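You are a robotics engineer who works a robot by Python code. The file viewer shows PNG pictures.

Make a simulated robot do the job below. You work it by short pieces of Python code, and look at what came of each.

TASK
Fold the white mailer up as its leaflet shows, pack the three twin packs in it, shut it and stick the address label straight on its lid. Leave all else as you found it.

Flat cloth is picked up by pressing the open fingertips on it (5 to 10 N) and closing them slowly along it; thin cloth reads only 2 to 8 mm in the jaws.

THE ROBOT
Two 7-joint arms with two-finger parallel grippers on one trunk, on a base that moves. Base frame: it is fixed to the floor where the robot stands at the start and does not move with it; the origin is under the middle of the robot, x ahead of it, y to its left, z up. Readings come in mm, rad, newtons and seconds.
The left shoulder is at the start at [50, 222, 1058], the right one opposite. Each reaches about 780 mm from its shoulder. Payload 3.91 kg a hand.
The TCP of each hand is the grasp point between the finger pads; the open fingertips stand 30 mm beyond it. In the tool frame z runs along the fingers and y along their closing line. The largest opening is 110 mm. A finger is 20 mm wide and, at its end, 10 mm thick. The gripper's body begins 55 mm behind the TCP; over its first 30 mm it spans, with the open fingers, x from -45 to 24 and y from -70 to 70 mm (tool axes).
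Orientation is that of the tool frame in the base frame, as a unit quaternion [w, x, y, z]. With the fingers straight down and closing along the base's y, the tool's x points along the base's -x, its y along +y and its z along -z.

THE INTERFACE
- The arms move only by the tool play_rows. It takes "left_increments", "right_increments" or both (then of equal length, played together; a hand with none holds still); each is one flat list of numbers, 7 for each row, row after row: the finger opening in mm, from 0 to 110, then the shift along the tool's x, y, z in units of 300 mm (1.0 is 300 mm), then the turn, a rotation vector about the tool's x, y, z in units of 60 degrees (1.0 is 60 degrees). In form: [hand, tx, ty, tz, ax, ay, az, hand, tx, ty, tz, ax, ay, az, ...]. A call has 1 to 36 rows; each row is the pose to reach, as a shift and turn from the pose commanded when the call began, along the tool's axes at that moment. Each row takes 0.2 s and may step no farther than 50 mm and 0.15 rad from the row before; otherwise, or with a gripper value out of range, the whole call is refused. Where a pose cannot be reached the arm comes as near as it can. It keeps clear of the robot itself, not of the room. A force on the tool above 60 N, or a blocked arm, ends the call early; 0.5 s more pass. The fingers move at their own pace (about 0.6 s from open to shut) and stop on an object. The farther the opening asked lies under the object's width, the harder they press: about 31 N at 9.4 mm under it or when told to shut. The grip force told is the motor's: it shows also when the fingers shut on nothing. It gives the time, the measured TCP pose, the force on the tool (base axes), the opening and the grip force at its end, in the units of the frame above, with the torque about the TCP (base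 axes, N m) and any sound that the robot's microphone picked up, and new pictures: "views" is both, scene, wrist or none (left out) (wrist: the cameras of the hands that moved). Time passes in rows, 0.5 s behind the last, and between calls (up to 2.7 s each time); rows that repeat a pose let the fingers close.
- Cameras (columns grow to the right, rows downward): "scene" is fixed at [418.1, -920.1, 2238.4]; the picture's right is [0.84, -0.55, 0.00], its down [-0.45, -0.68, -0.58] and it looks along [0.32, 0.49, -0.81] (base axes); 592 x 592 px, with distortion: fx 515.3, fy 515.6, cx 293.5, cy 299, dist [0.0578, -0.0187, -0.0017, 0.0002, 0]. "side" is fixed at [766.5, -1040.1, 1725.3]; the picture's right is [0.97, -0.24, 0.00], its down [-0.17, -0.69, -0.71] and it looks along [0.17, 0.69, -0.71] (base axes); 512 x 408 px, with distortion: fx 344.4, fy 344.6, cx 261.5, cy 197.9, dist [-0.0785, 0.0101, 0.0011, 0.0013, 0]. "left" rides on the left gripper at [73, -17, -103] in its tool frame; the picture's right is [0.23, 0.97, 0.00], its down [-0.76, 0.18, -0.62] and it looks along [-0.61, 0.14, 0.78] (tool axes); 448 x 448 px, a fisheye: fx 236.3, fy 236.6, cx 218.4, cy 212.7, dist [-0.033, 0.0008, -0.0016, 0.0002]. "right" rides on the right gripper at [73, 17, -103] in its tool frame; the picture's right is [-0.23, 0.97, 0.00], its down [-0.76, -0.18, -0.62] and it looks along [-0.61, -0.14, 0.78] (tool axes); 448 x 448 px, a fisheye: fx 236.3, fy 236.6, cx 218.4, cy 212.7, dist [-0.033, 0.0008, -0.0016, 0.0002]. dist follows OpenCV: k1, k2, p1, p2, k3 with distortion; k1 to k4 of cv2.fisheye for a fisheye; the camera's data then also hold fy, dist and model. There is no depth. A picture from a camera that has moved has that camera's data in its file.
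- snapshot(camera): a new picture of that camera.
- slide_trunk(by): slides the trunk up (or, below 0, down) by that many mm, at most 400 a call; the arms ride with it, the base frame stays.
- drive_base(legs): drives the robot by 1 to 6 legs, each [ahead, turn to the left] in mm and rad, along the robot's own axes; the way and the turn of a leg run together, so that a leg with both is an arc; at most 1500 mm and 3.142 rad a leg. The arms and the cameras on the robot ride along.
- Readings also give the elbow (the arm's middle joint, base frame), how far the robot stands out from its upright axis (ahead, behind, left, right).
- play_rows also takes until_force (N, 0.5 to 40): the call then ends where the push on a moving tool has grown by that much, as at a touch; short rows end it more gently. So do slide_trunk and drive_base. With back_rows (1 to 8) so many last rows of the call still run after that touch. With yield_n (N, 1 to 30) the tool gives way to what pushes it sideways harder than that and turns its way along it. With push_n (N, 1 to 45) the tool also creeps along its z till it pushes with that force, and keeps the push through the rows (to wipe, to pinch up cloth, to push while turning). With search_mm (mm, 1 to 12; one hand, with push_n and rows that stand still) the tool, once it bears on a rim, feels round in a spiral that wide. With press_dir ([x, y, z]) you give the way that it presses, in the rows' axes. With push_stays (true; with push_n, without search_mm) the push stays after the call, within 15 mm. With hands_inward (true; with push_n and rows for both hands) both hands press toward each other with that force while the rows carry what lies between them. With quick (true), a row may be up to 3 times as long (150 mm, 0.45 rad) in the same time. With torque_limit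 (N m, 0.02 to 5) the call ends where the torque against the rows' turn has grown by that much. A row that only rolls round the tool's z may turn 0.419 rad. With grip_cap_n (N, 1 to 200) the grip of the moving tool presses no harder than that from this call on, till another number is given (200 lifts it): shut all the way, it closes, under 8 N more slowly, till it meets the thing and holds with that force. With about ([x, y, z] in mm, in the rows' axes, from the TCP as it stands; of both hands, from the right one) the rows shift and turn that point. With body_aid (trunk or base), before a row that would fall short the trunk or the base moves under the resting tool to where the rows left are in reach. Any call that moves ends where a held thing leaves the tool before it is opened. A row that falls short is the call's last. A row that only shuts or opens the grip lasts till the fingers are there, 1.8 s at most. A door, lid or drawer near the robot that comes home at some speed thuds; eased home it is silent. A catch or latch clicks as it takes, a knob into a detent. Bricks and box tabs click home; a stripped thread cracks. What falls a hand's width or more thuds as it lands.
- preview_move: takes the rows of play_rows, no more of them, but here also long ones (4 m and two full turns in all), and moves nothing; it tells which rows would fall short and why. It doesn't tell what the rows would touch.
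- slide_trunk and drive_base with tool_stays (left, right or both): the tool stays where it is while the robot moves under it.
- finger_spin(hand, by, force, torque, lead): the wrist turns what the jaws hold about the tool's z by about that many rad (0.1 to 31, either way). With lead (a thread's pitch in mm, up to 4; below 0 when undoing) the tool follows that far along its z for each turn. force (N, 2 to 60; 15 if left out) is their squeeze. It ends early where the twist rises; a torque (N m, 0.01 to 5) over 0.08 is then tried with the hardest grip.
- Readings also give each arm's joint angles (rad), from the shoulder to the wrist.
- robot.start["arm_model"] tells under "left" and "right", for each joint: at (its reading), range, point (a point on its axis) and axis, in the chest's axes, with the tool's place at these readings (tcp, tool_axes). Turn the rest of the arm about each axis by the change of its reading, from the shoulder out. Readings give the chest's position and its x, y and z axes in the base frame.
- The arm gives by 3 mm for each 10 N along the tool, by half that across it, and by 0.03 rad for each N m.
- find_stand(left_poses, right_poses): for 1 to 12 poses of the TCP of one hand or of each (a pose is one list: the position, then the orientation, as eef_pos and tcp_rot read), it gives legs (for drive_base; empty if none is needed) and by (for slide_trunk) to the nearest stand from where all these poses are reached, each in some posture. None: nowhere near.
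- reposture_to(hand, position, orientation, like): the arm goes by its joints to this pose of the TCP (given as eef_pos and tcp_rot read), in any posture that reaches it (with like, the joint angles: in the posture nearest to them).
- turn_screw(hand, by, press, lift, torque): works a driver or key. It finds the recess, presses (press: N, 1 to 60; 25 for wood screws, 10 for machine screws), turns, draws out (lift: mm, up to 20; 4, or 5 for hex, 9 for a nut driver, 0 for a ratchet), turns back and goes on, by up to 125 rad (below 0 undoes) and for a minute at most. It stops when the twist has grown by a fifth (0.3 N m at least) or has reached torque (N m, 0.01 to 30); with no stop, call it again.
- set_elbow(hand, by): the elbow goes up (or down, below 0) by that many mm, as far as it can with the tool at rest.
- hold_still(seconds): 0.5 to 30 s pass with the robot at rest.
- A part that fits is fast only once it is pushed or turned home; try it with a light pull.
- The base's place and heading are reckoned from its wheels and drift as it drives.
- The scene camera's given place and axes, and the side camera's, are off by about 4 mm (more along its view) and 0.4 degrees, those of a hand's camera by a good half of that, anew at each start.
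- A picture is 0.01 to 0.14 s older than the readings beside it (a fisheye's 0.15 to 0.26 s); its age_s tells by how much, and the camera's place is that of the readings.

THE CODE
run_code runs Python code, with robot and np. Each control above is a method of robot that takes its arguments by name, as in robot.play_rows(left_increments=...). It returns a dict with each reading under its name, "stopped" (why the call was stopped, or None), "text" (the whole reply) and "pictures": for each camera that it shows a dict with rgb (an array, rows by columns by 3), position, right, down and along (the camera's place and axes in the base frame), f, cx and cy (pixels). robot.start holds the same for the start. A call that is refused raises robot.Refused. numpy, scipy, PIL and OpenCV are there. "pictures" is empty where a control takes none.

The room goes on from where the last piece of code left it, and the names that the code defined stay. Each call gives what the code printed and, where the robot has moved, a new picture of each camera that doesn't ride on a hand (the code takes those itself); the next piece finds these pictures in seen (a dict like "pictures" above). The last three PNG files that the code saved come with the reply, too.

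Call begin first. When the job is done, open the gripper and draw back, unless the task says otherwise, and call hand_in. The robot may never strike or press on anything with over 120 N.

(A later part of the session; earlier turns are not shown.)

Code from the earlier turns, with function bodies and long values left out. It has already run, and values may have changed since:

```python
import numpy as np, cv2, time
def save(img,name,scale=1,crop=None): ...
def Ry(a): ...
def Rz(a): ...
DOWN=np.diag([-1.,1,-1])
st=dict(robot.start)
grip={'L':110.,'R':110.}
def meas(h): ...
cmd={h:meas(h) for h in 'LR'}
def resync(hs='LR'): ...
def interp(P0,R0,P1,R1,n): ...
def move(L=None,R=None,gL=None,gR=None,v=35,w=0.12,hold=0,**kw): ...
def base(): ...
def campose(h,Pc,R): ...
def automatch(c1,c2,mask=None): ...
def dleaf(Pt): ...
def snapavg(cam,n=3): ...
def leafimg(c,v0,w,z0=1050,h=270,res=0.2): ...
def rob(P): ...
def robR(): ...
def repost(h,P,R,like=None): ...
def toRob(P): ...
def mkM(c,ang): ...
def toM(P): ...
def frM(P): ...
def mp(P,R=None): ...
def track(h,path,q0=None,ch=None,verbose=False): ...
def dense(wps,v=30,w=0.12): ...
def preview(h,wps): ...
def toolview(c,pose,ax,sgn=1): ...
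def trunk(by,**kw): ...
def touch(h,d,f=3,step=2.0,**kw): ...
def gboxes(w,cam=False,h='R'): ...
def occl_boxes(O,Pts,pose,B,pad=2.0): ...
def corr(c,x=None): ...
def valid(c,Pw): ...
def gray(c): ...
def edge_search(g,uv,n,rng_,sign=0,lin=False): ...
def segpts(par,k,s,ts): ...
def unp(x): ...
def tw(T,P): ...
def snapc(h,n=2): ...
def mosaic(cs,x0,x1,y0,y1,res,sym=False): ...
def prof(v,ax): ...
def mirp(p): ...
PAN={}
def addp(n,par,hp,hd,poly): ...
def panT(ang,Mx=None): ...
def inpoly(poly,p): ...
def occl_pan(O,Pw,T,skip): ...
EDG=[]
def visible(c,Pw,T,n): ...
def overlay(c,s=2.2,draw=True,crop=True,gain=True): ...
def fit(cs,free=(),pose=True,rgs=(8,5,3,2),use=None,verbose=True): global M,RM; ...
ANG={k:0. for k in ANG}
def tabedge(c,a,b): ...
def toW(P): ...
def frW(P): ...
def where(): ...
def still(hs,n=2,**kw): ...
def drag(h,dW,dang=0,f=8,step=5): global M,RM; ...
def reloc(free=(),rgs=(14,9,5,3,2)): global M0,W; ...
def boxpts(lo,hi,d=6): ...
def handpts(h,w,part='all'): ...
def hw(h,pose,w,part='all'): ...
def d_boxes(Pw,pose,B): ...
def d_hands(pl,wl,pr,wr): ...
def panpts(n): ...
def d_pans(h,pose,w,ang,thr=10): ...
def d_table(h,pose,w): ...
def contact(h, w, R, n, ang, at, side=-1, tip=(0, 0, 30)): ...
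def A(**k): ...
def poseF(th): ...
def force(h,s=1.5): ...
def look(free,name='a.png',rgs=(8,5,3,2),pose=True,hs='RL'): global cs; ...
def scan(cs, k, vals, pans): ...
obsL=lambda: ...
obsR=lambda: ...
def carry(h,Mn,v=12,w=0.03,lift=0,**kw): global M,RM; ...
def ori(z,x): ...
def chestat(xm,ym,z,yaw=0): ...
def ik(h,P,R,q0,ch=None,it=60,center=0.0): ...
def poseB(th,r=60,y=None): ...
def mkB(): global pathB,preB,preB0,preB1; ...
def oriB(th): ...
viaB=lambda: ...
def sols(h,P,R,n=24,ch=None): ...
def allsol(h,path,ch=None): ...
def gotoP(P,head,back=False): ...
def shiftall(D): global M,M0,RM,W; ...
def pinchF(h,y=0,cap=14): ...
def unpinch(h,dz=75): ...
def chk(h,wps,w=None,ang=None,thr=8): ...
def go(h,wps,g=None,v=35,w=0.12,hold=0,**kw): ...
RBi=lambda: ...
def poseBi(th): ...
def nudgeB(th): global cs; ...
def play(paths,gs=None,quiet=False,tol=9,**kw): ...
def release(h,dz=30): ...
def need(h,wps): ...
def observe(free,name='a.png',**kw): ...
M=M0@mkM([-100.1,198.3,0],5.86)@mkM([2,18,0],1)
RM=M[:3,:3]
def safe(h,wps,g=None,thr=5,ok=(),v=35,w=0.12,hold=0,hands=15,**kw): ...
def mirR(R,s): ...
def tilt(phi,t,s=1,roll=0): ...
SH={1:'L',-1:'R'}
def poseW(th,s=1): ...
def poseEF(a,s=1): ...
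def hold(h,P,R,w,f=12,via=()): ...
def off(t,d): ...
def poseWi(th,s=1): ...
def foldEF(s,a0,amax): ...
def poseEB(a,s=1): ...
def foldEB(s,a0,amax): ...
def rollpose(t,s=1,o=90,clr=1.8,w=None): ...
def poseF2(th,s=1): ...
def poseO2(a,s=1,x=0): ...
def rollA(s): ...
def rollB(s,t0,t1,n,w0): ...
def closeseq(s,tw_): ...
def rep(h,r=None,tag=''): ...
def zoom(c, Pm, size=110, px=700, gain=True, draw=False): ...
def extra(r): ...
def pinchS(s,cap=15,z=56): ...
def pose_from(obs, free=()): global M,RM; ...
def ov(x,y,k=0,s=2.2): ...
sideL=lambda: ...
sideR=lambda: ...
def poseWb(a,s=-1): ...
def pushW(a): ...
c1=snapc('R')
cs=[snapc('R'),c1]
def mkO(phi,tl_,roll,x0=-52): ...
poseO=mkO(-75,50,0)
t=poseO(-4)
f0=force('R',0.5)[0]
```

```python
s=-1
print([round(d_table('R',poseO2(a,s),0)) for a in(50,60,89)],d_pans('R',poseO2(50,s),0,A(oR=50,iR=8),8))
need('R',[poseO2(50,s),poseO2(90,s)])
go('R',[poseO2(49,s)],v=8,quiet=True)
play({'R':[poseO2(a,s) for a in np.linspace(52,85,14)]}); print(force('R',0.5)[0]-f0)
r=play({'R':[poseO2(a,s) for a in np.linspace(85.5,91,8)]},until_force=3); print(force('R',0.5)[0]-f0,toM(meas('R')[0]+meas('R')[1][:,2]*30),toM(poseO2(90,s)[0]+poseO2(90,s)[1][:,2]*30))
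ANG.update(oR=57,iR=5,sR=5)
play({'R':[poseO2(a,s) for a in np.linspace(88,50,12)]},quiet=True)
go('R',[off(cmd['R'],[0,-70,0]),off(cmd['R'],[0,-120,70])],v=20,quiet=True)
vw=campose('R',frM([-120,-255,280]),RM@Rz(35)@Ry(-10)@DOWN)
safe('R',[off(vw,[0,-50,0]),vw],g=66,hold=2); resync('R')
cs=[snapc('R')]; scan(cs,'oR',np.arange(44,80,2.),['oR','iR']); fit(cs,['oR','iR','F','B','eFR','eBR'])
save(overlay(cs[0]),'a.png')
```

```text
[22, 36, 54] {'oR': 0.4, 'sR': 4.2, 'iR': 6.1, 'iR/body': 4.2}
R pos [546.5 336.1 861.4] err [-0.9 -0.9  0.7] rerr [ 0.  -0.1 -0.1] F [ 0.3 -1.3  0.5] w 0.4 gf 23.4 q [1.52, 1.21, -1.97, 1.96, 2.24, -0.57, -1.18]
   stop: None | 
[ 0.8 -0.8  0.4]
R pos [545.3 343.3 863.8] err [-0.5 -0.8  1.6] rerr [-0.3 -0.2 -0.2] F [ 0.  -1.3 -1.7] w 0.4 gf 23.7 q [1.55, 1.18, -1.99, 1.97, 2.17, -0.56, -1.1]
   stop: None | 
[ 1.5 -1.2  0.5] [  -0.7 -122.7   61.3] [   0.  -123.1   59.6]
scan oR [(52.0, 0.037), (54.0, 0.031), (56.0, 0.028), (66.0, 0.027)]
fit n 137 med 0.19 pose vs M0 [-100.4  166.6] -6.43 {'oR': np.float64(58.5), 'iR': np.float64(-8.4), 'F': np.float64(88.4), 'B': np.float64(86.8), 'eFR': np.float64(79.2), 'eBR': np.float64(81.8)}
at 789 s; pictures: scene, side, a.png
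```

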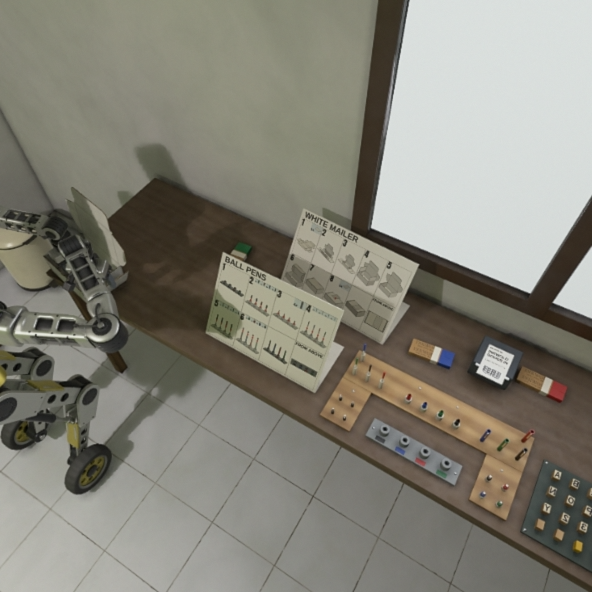

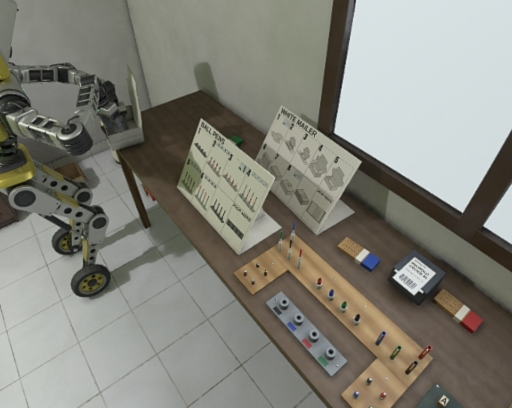

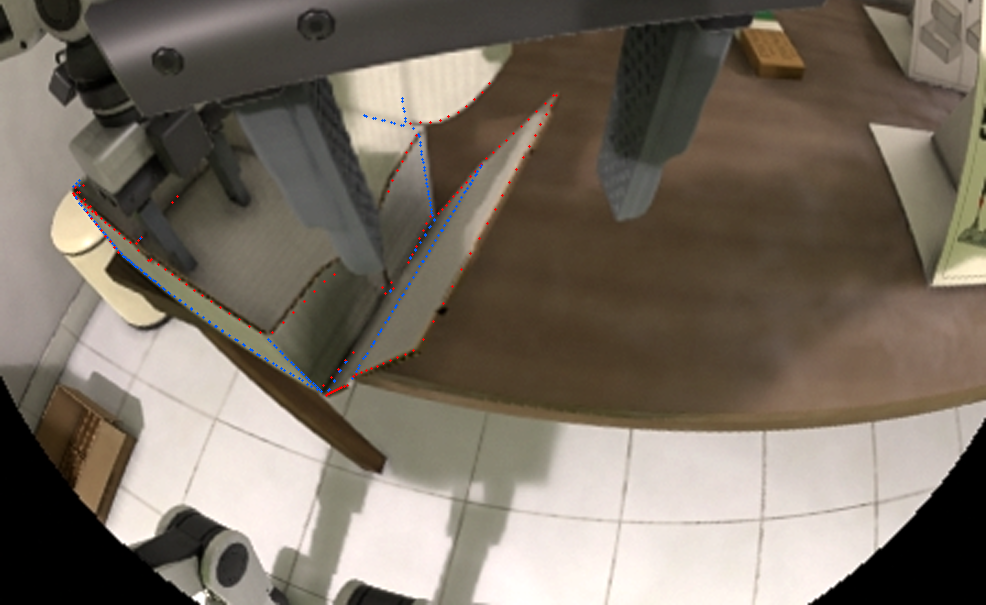

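```python
ANG.update(eFR=87)
def rollA(s):
    seq=[rollpose(np.interp(o,[46,90],[0,24]),s,o=o if o<89.9 else 90,w=66)[0] for o in np.linspace(46,90,18)]
    tt=np.linspace(28,90,14)
    return seq+[rollpose(t,s,w=66 if t<75 else 63)[0] for t in tt],[66]*(18+sum(tt<75))+[63]*sum(tt>=75)
seq,ws=rollA(-1)
safe('R',[off(seq[0],[-20,-30,70]),off(seq[0],[0,-25,0]),seq[0]],v=25,hold=1)
need('R',seq+[rollpose(t,-1)[0] for t in(120,150,180)])
print([round(d_hands(cmd['L'],60,rollpose(t,-1)[0],rollpose(t,-1)[1])) for t in(90,135,170)])
f0=force('R',0.5)[0]
play({'R':seq},{'R':ws}); print(force('R',0.5)[0]-f0)
ANG.update(oR=90,sR=45,iR=43)
cs=[snapc('R')]; im0=overlay(cs[0]); Mk=M.copy()
fit(cs,['iR','F'],rgs=(5,4,3,2),use=['iR','F','oR','sR']); print(np.linalg.inv(Mk)[:2]@M[:,3])
save(np.vstack([im0,overlay(cs[0])]),'a.png')
```

```text
[51, 47, 52]
R pos [534.8 386.4 882.7] err [-0.6 -0.3 -0.4] rerr [ 0.1 -0.3 -0.1] F [-0.5  0.9  1.4] w 63.1 gf 0.7 q [1.36, 0.88, -1.53, 1.99, 1.48, -1.19, 1.29]
   stop: None | 
[-0.8 -0.1  1.7]
fit n 40 med 0.17 pose vs M0 [-102.7  168.2] -6.59 {'iR': np.float64(42.6), 'F': np.float64(92.6)}
[-2.5  1.3]
at 800 s; pictures: scene, side, a.png
```

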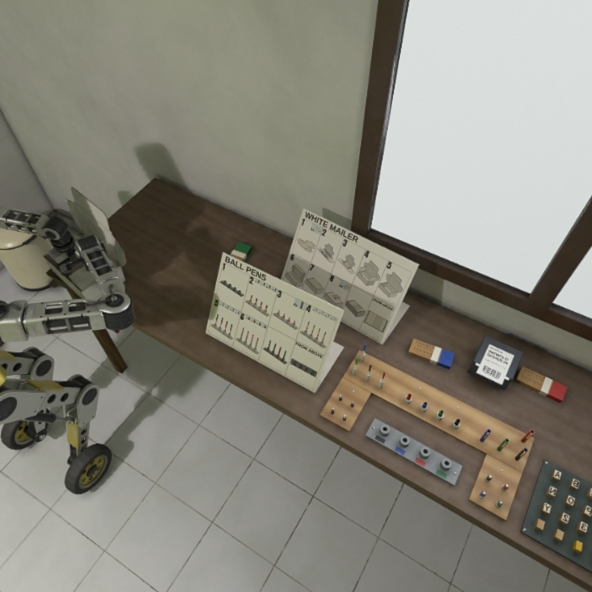

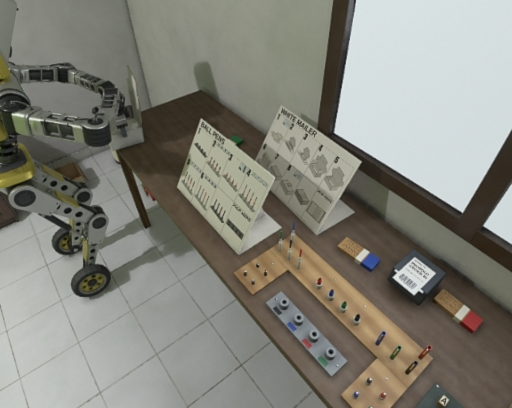

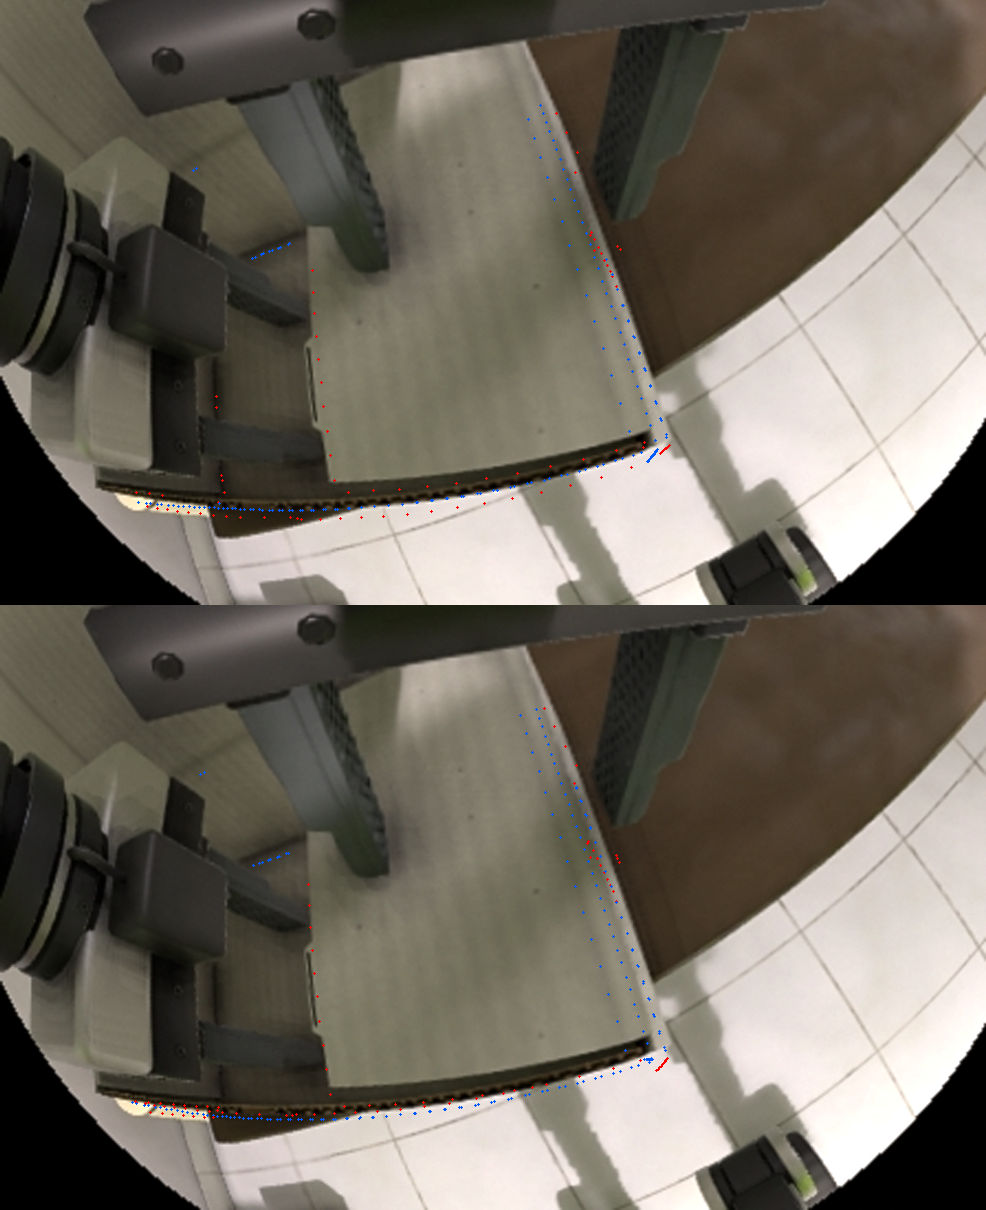

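```python
M=Mk@mkM([0,0.7,0],0);RM=M[:3,:3];ANG['F']=88.
cs=[snapc('R'),snapc('L')]
save(np.vstack([overlay(c) for c in cs]),'a.png'); rep('R')
```

```text
 pos [  -0.4 -101.3  100.3] w 63.0 gf 0.1 F [-0.8 -0.1  1.7]
at 800 s; pictures: a.png
```

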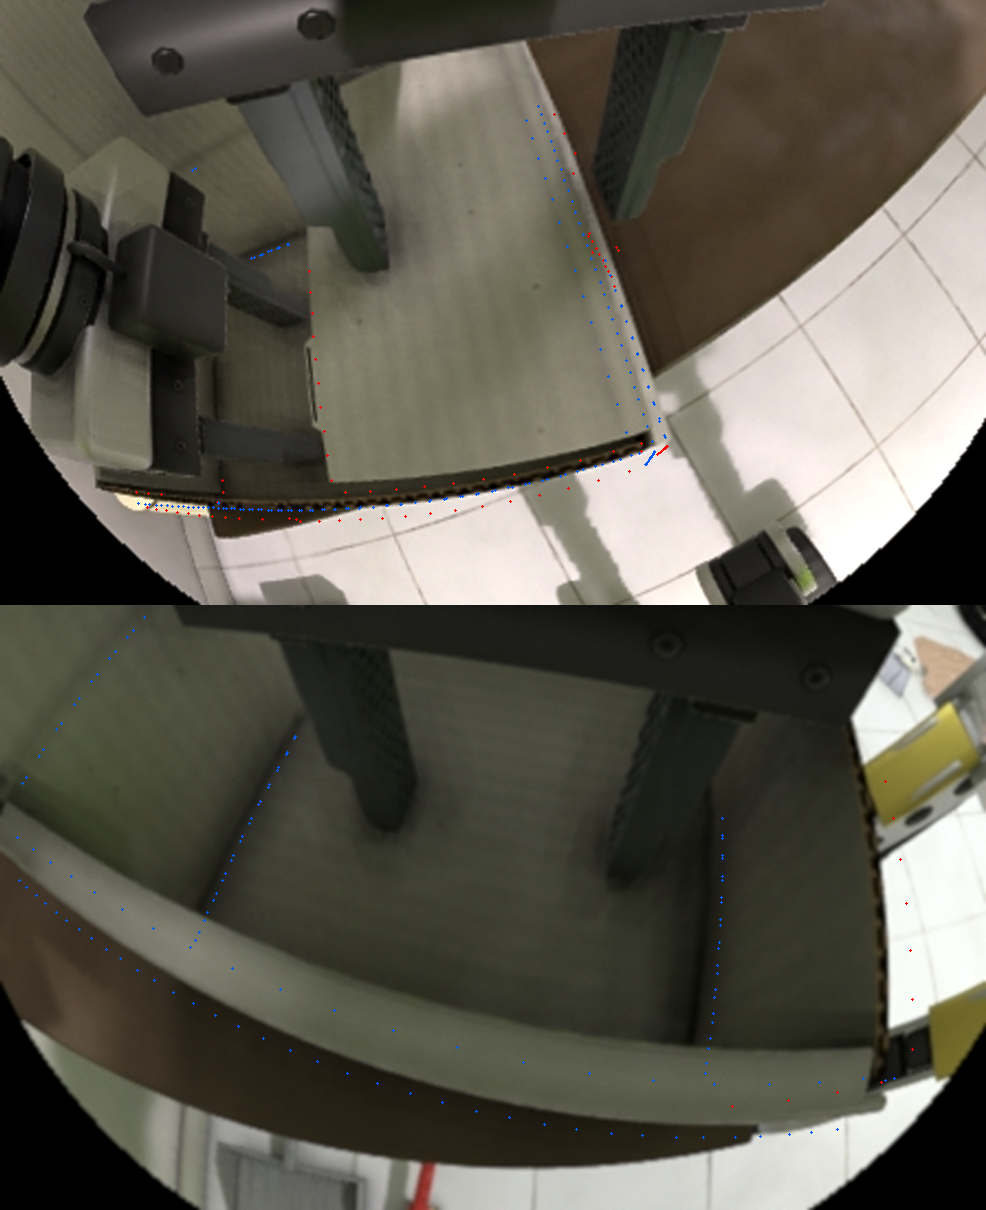

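```python
seq,ws=rollB(-1,92,125,12,63)
need('R',seq)
r=play({'R':seq},{'R':ws},quiet=True); rep('R',r)
ANG.update(sR=62.5,iR=62.5)
cs=[snapc('R')]
save(np.vstack([overlay(c) for c in cs]),'a.png')
```

```text
pos [  0.4 -94.8  72.6] w 59.4 gf 0.4 F [-1.3  1.7  2.4]
at 802 s; pictures: scene, side, a.png
```

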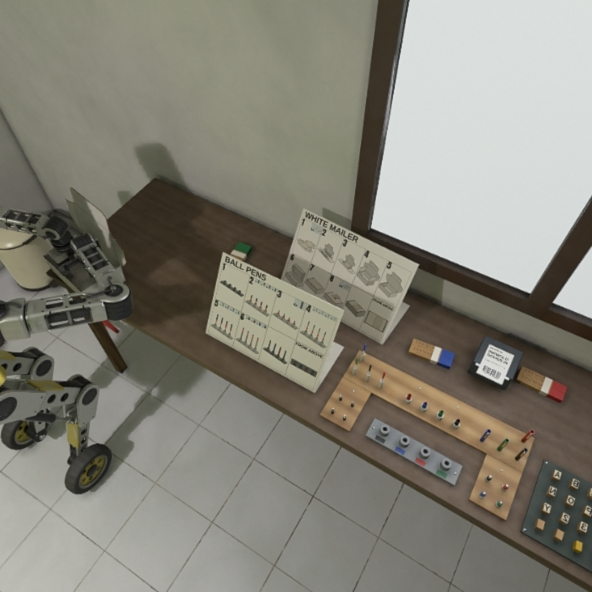

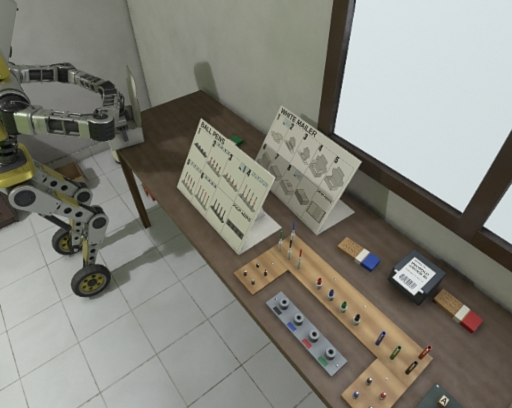

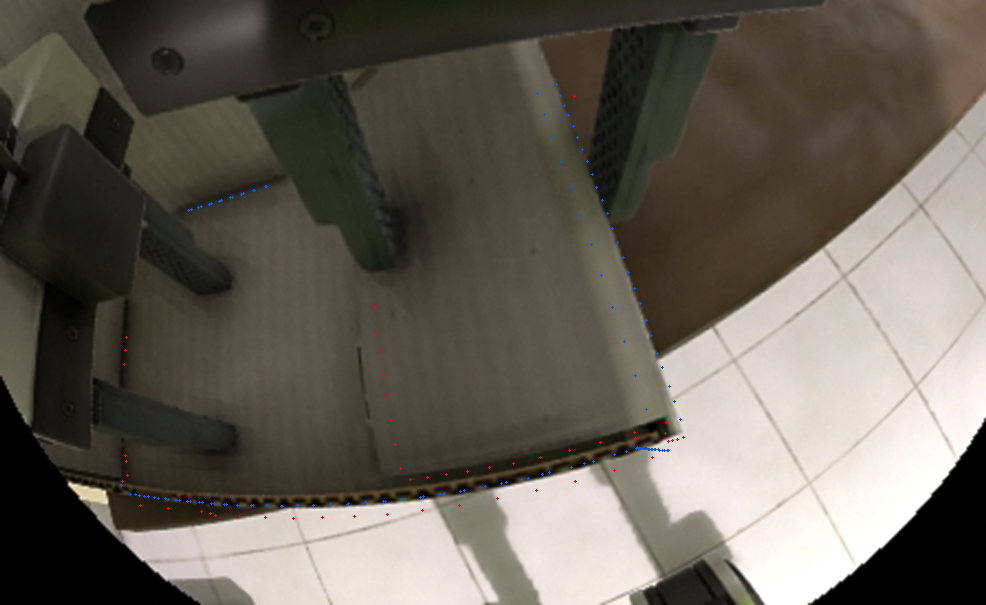

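```python
seq,ws=rollB(-1,127,152,14,grip['R'])
need('R',seq)
r=play({'R':seq},{'R':ws},quiet=True); rep('R',r)
ok=closeseq(-1,[(155,1.5),(159,1.2),(163,1.0)])
rep('R')
ANG.update(sR=80,iR=80)
cs=[snapc('R')]
save(np.vstack([overlay(c) for c in cs]),'a.png')
```

```text
pos [  -0.7 -101.7   56.7] w 42.2 gf 1.6 F [1.  2.3 2.6] 
155 35.75 w 36.0 gf 0.5 F [-1.2  2.6  2.2] 
159 31.75 w 31.8 gf 0.7 F [-0.3  1.8  1.8] 
163 27.75 w 28.3 gf 0.8 F [-0.3  2.7  3.4] 
 pos [  -0.1 -103.4   52.2] w 28.3 gf 0.8 F [-0.3  2.7  3.4]
at 808 s; pictures: scene, side, a.png
```

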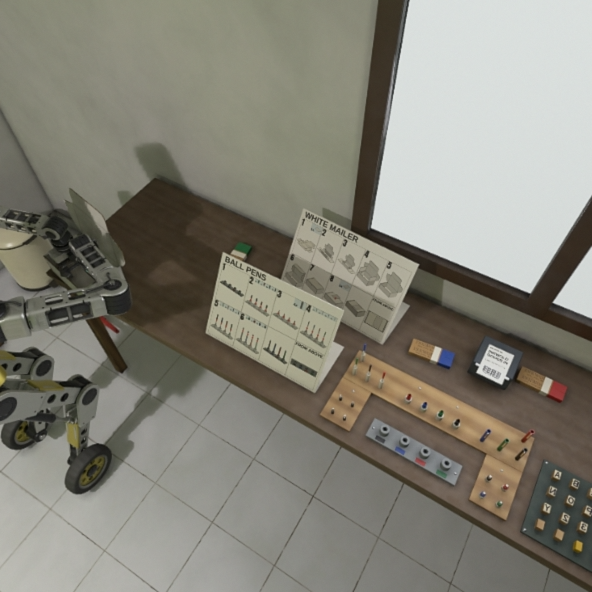

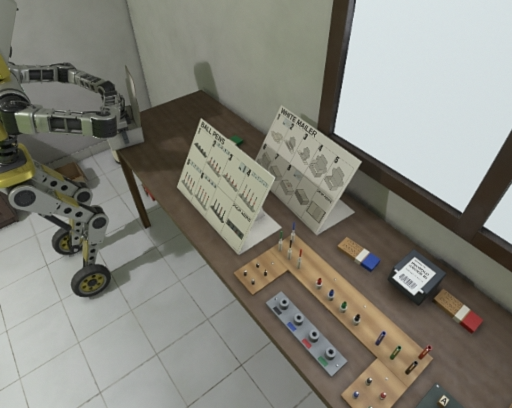

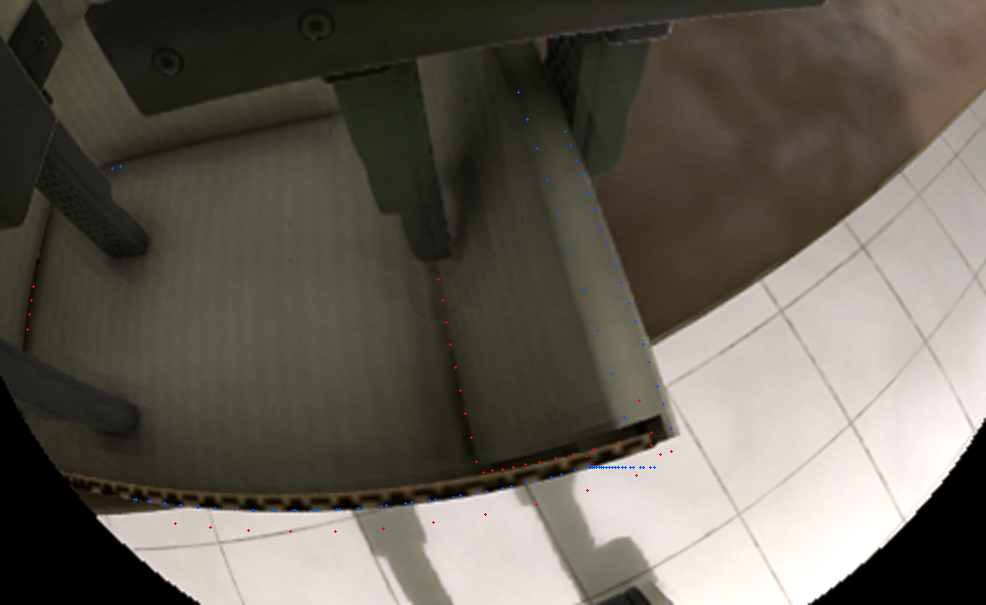

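```python
ok=closeseq(-1,[(167,.8)])
rep('R')
P=toM(cmd['R'][0]); print(P)
if ok:
    # close in stages while the hand follows outward
    for w_,y_,z_ in [(19,-108.0,52.5),(14,-110.3,53.5)]:
        tg=(frM([P[0],y_+(P[1]-toM(meas('R')[0])[1])*0,z_]),cmd['R'][1])
        r=play({'R':interp(*cmd['R'],*tg,2)+[tg]},{'R':[grip['R'],w_,w_]},quiet=True); rep('R',r,str(w_))
        f=np.array(st['right_contact_force'])@RM-f0
        if np.linalg.norm(f)>10: break
```

```text
167 23.75 w 26.7 gf 8.1 F [0.1 5.  4.9] 
 pos [   0.  -103.5   52.2] w 26.7 gf 8.1 F [0.1 5.  4.9] 
[   0.  -105.9   49.7]
19 pos [  -0.8 -104.2   52.4] w 23.8 gf 16.0 F [ 2.5  6.2 -0.9] 
14 pos [  -0.3 -108.    53.9] w 19.2 gf 17.0 F [ 0.1  6.5 -1.1]
at 810 s; pictures: scene, side
```

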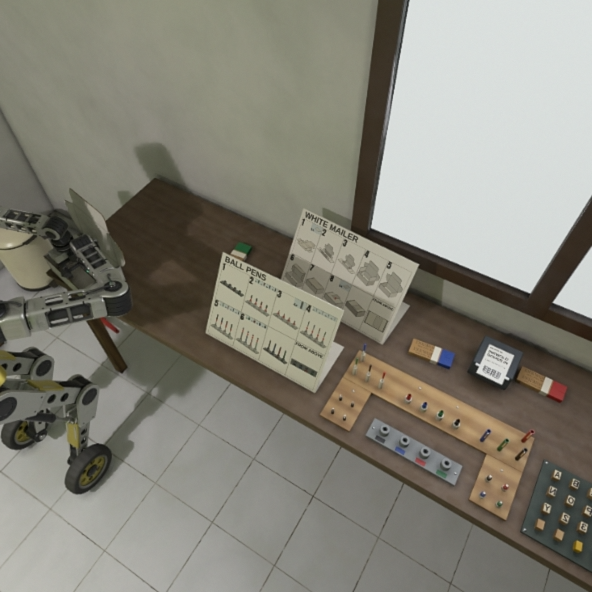

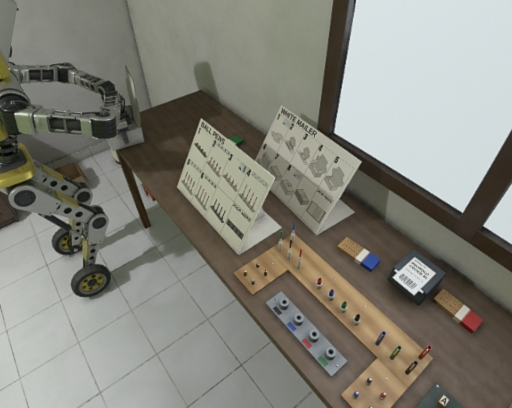

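```python
for w_,y_,z_ in [(8,-112.3,54.0),(0,-113.8,54.3)]:
    tg=(frM([P[0],y_,z_]),cmd['R'][1])
    r=play({'R':interp(*cmd['R'],*tg,2)+[tg]*2},{'R':[grip['R'],w_,w_,w_]},quiet=True); rep('R',r,str(w_))
    f=np.array(st['right_contact_force'])@RM-f0
    if np.linalg.norm(f)>12: break
ANG.update(sR=90,iR=89)
cs=[snapc('R')]
save(np.vstack([overlay(c) for c in cs]),'a.png')
```

```text
8 pos [  -0.8 -110.1   55.2] w 13.8 gf 18.0 F [0.6 5.1 0.1] 
0 pos [  -0.4 -111.8   54.9] w 8.7 gf 22.1 F [-0.6  4.7  2.2]
at 812 s; pictures: scene, side, a.png
```

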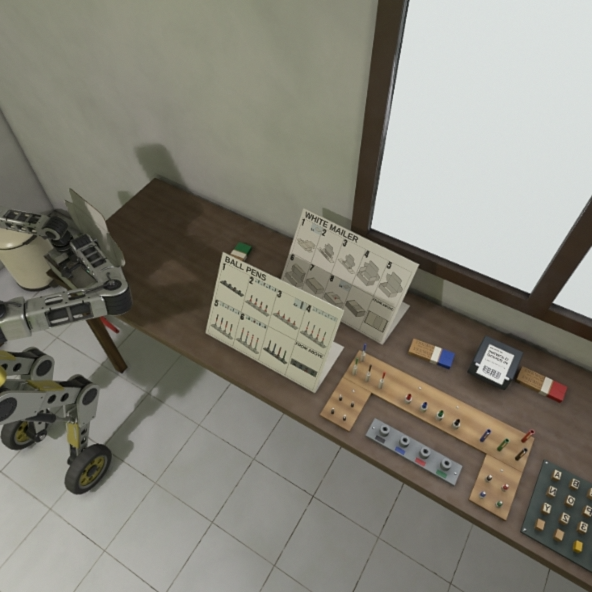

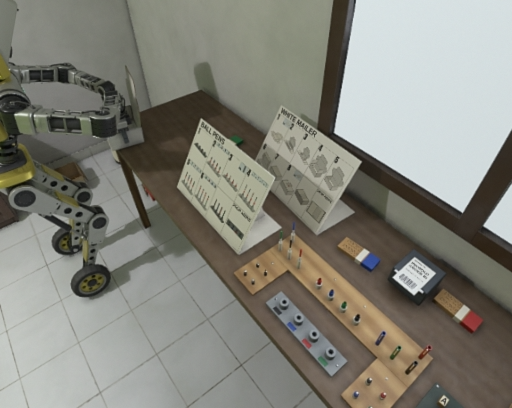

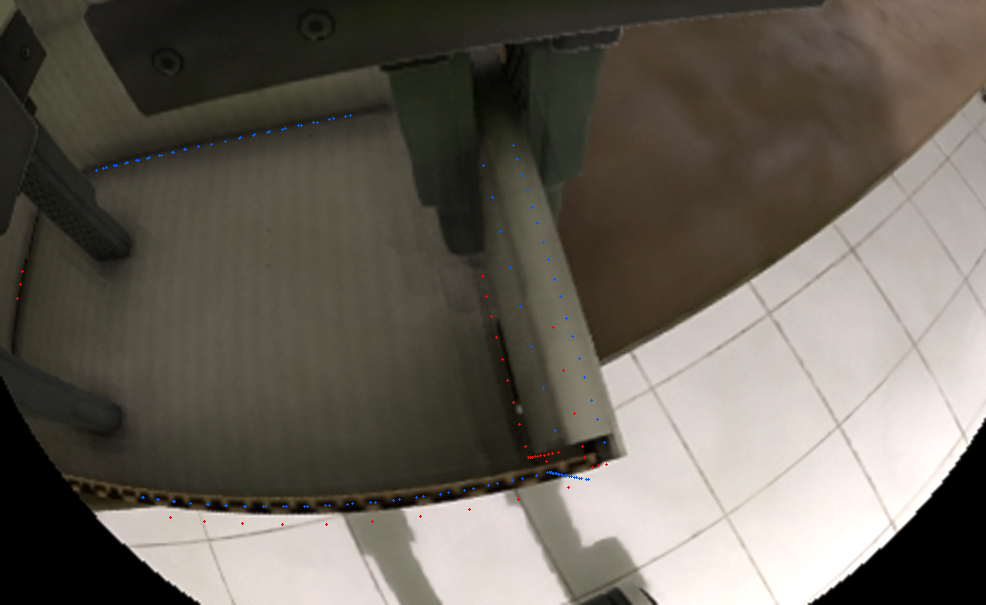

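```python
r=play({'R':[cmd['R']]*4},{'R':0},grip_cap_n=8,quiet=True); rep('R',r,'cap')
for i in range(7):
    if 'click' in extra(r): break
    tg=(cmd['R'][0]+[0,0,-2],cmd['R'][1])
    r=play({'R':[tg]*2},{'R':0},quiet=True,tol=18); rep('R',r,str(i))
    f=np.array(st['right_contact_force'])@RM-f0
    if np.linalg.norm(f)>25: break
```

```text
cap pos [  -0.4 -111.8   54.9] w 8.7 gf 21.7 F [-0.2  4.3  1.4] 
0 pos [  -0.4 -111.8   54.9] w 8.7 gf 22.1 F [-0.1  3.3  5.8] 
1 pos [  -0.4 -111.8   54.9] w 8.7 gf 21.8 F [-0.3  2.2 10.5] 
2 pos [  -0.4 -111.8   54.9] w 8.7 gf 21.5 F [-1.2  1.3 13.5] 
3 pos [  -0.3 -111.8   54.9] w 8.7 gf 21.8 F [-1.6 -0.  17.4] 
4 pos [   0.6 -112.7   49.3] w 9.1 gf 9.5 F [-0.4  3.3 10.7] 
5 pos [   1.  -112.4   46. ] w 9.4 gf 9.7 F [-1.   2.2 10.8] 
6 pos [   1.6 -111.7   45.1] w 9.4 gf 10.1 F [-0.8  2.4 11. ]
at 817 s; pictures: scene, side
```

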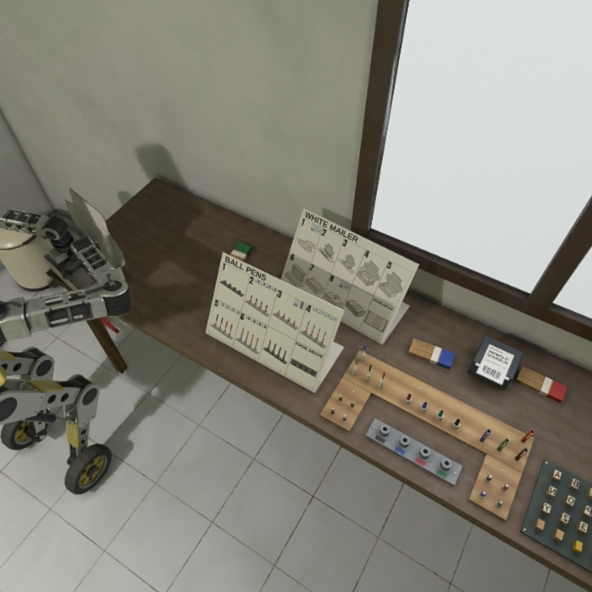

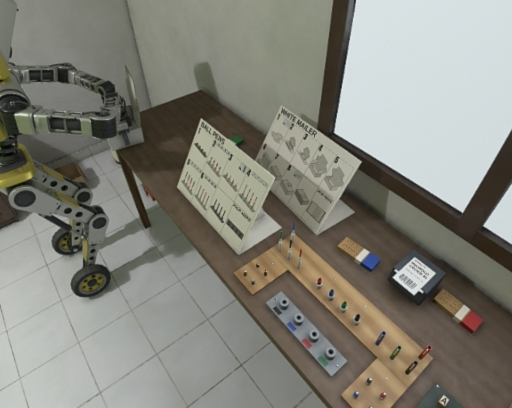

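```python
cs=[snapc('R'),snapc('L')]
print(r['text'])
save(np.vstack([overlay(c) for c in cs]),'a.png')
print(PAN['iR']['poly']); print([ (n,pts[0],pts[-1]) for n,pts,d,cre in EDG if cre=='slot'])
```

```text
clock: 816.9
left_eef_pos: [496.4, 524.5, 813.0]
left_tcp_rot: [0.001, 0.627, 0.779, 0.002]
left_contact_force: [1.4, 0.6, 21.7]
left_still pressing with: 22
left_ft_torque: [-0.08, 0.38, 0.0]
left_gripper_width: 59.9
left_grasp_force: 0.5
left_joint angles: [1.194, 0.267, -1.482, 1.536, 1.208, -1.545, -0.517]
left_elbow: [290.3, 725.8, 1017.1]
right_eef_pos: [539.3, 376.6, 827.5]
right_tcp_rot: [0.003, -0.106, 0.994, 0.001]
right_contact_force: [-1.3, 1.6, 10.6]
right_ft_torque: [-0.03, -0.01, -0.07]
right_gripper_width: 9.4
right_grasp_force: 10.1
right_joint angles: [1.374, 0.695, -1.686, 1.871, 1.347, -1.386, 1.414]
right_elbow: [537.0, 89.9, 1074.0]
right joints allow a turn about the tool's z of: [1.571, -4.363]
trunk travel left (down, up): [-364.0, 118.0]
robot x, y, heading: [106.8, 339.7, 0.421]
stands out: [487.0, 293.0, 340.0, 459.0]
chest position: [110.0, 338.2, 1122.1]
chest axes: [[0.9129, 0.4082, 0.0021], [-0.4082, 0.9129, -0.0004], [-0.0021, -0.0006, 1.0]]
[[ -67.7 -276. ]
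 [  67.7 -276. ]
 [  70.5 -199.5]
 [ -70.5 -199.5]]
[('base', array([ 27. , 109.2,  -1. ]), array([ 51. , 109.2,  -1. ])), ('base', array([  27. , -109.2,   -1. ]), array([  51. , -109.2,   -1. ])), ('base', array([-27. , 109.2,  -1. ]), array([-51. , 109.2,  -1. ])), ('base', array([ -27. , -109.2,   -1. ]), array([ -51. , -109.2,   -1. ]))]
at 817 s; pictures: a.png
```

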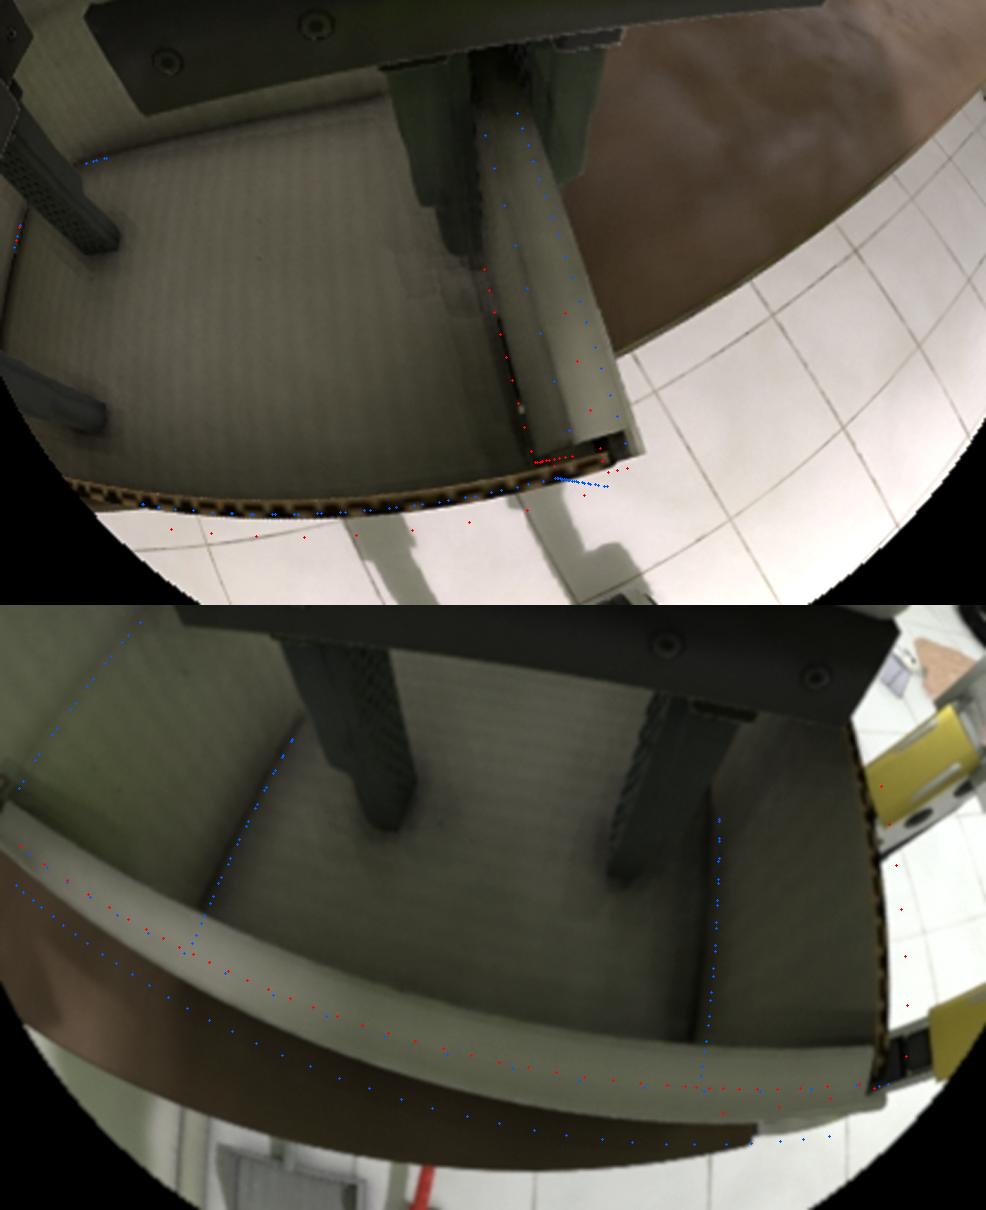

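```python
c=cs[0]
print(toM(c['position']))
save(np.hstack([zoom(c,[-39,-109,0],60,700),zoom(c,[-60,-112,70],60,700)]),'a.png')
save(zoom(c,[-20,104,0],120,700),'b.png')
```

```text
[-72.2 -99.9 144.7]
at 817 s; pictures: a.png, b.png
```

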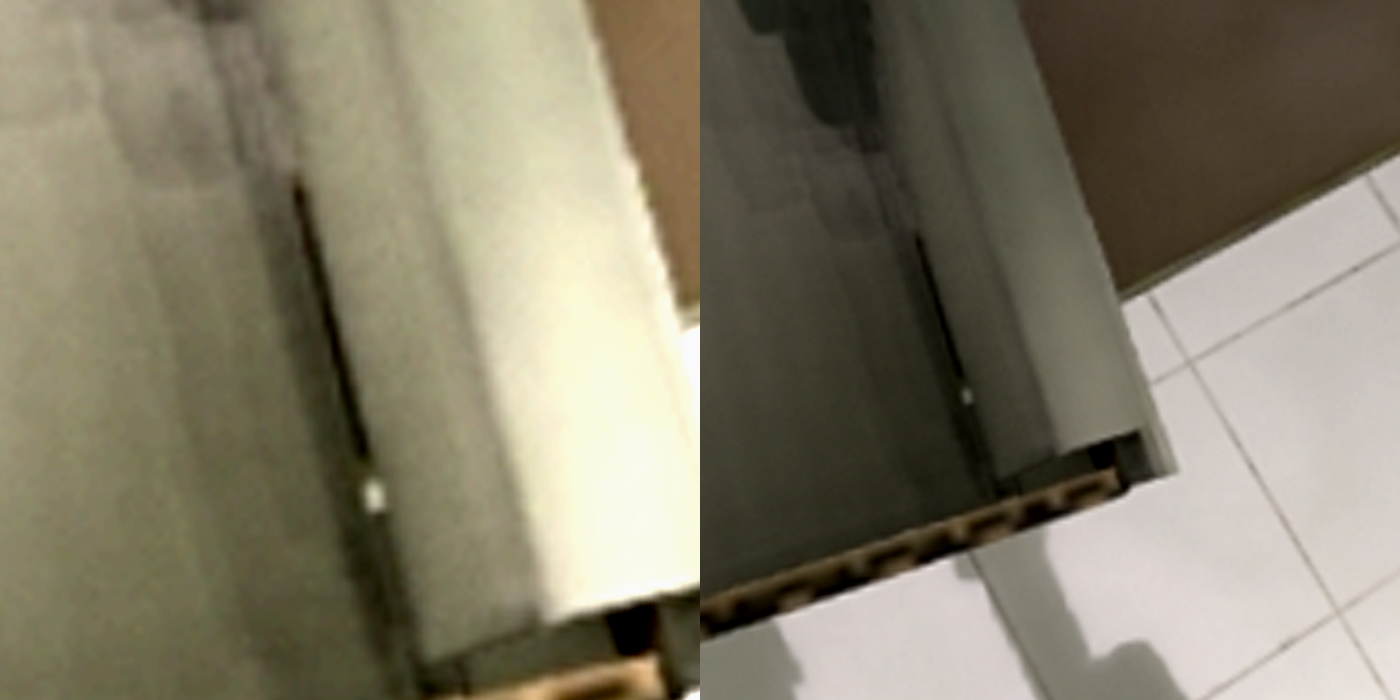

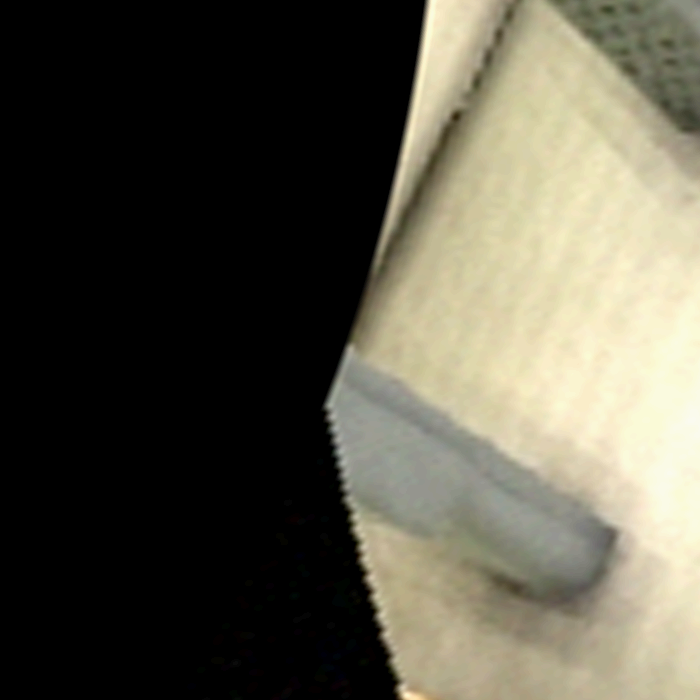

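```python
Pm=toM(meas('R')[0]); Pc=toM(cmd['R'][0]); print(Pm,Pc)
tg=(frM([Pc[0],Pc[1],Pm[2]-2.0]),cmd['R'][1])
r=play({'R':[tg]*2},{'R':0},quiet=True,tol=18); rep('R',r,'unload')
r=play({'R':[tg]*5},{'R':12.5},quiet=True,tol=18); rep('R',r,'12.5')
c=snapc('R')
save(np.hstack([zoom(c,[-39,-109,0],60,700),zoom(c,[-60,-112,70],60,700)]),'a.png')
```

```text
[   1.6 -111.7   45.1] [   0.  -113.8   40.3]
unload pos [   1.7 -111.8   44.9] w 9.3 gf 9.0 F [3.3 3.7 4.7] 
12.5 pos [   1.8 -112.2   45.2] w 12.2 gf 0.0 F [-0.5  0.9  1.1]
at 819 s; pictures: scene, side, a.png
```

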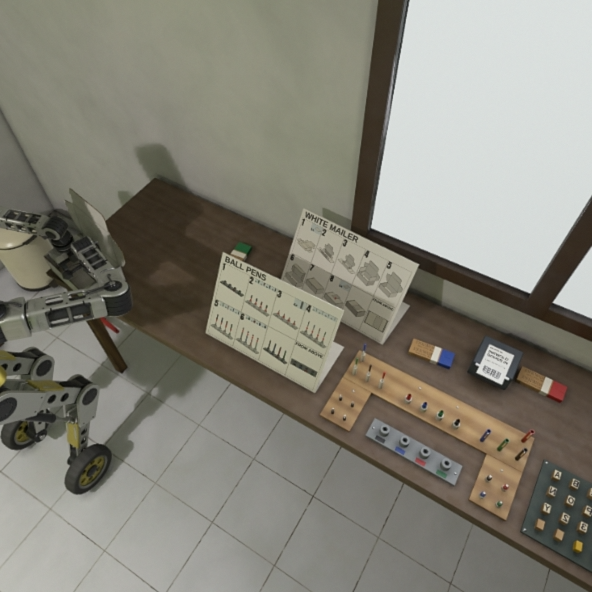

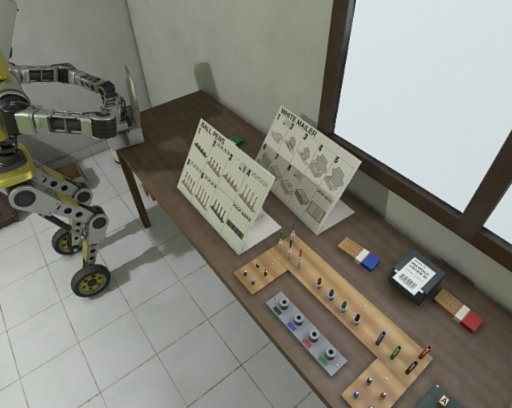

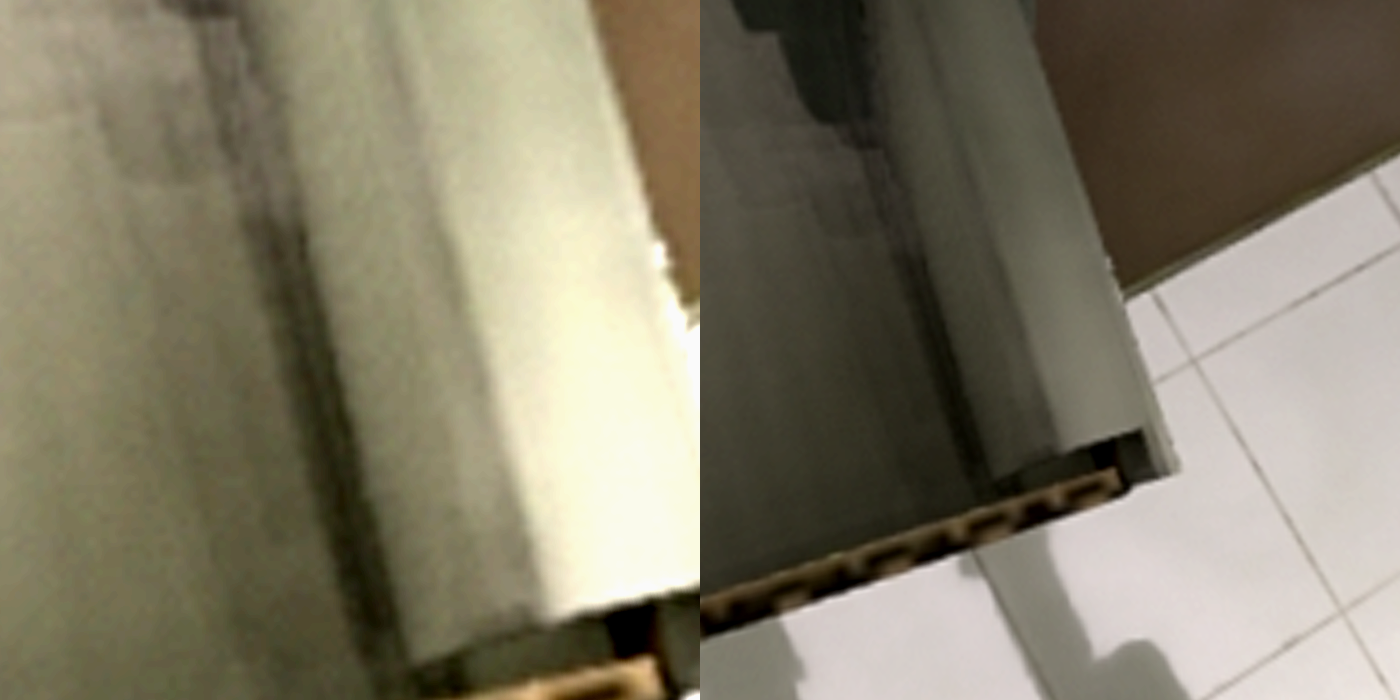

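```python
r=play({'R':[tg]*5},{'R':26},quiet=True,tol=18,grip_cap_n=200); rep('R',r,'26')
c=snapc('R')
save(np.hstack([zoom(c,[-39,-109,0],60,700),zoom(c,[-60,-112,70],60,700)]),'a.png')
```

```text
26 pos [   1.7 -111.6   44.9] w 26.5 gf 0.0 F [-0.2  0.7  0.3]
at 821 s; pictures: scene, side, a.png
```

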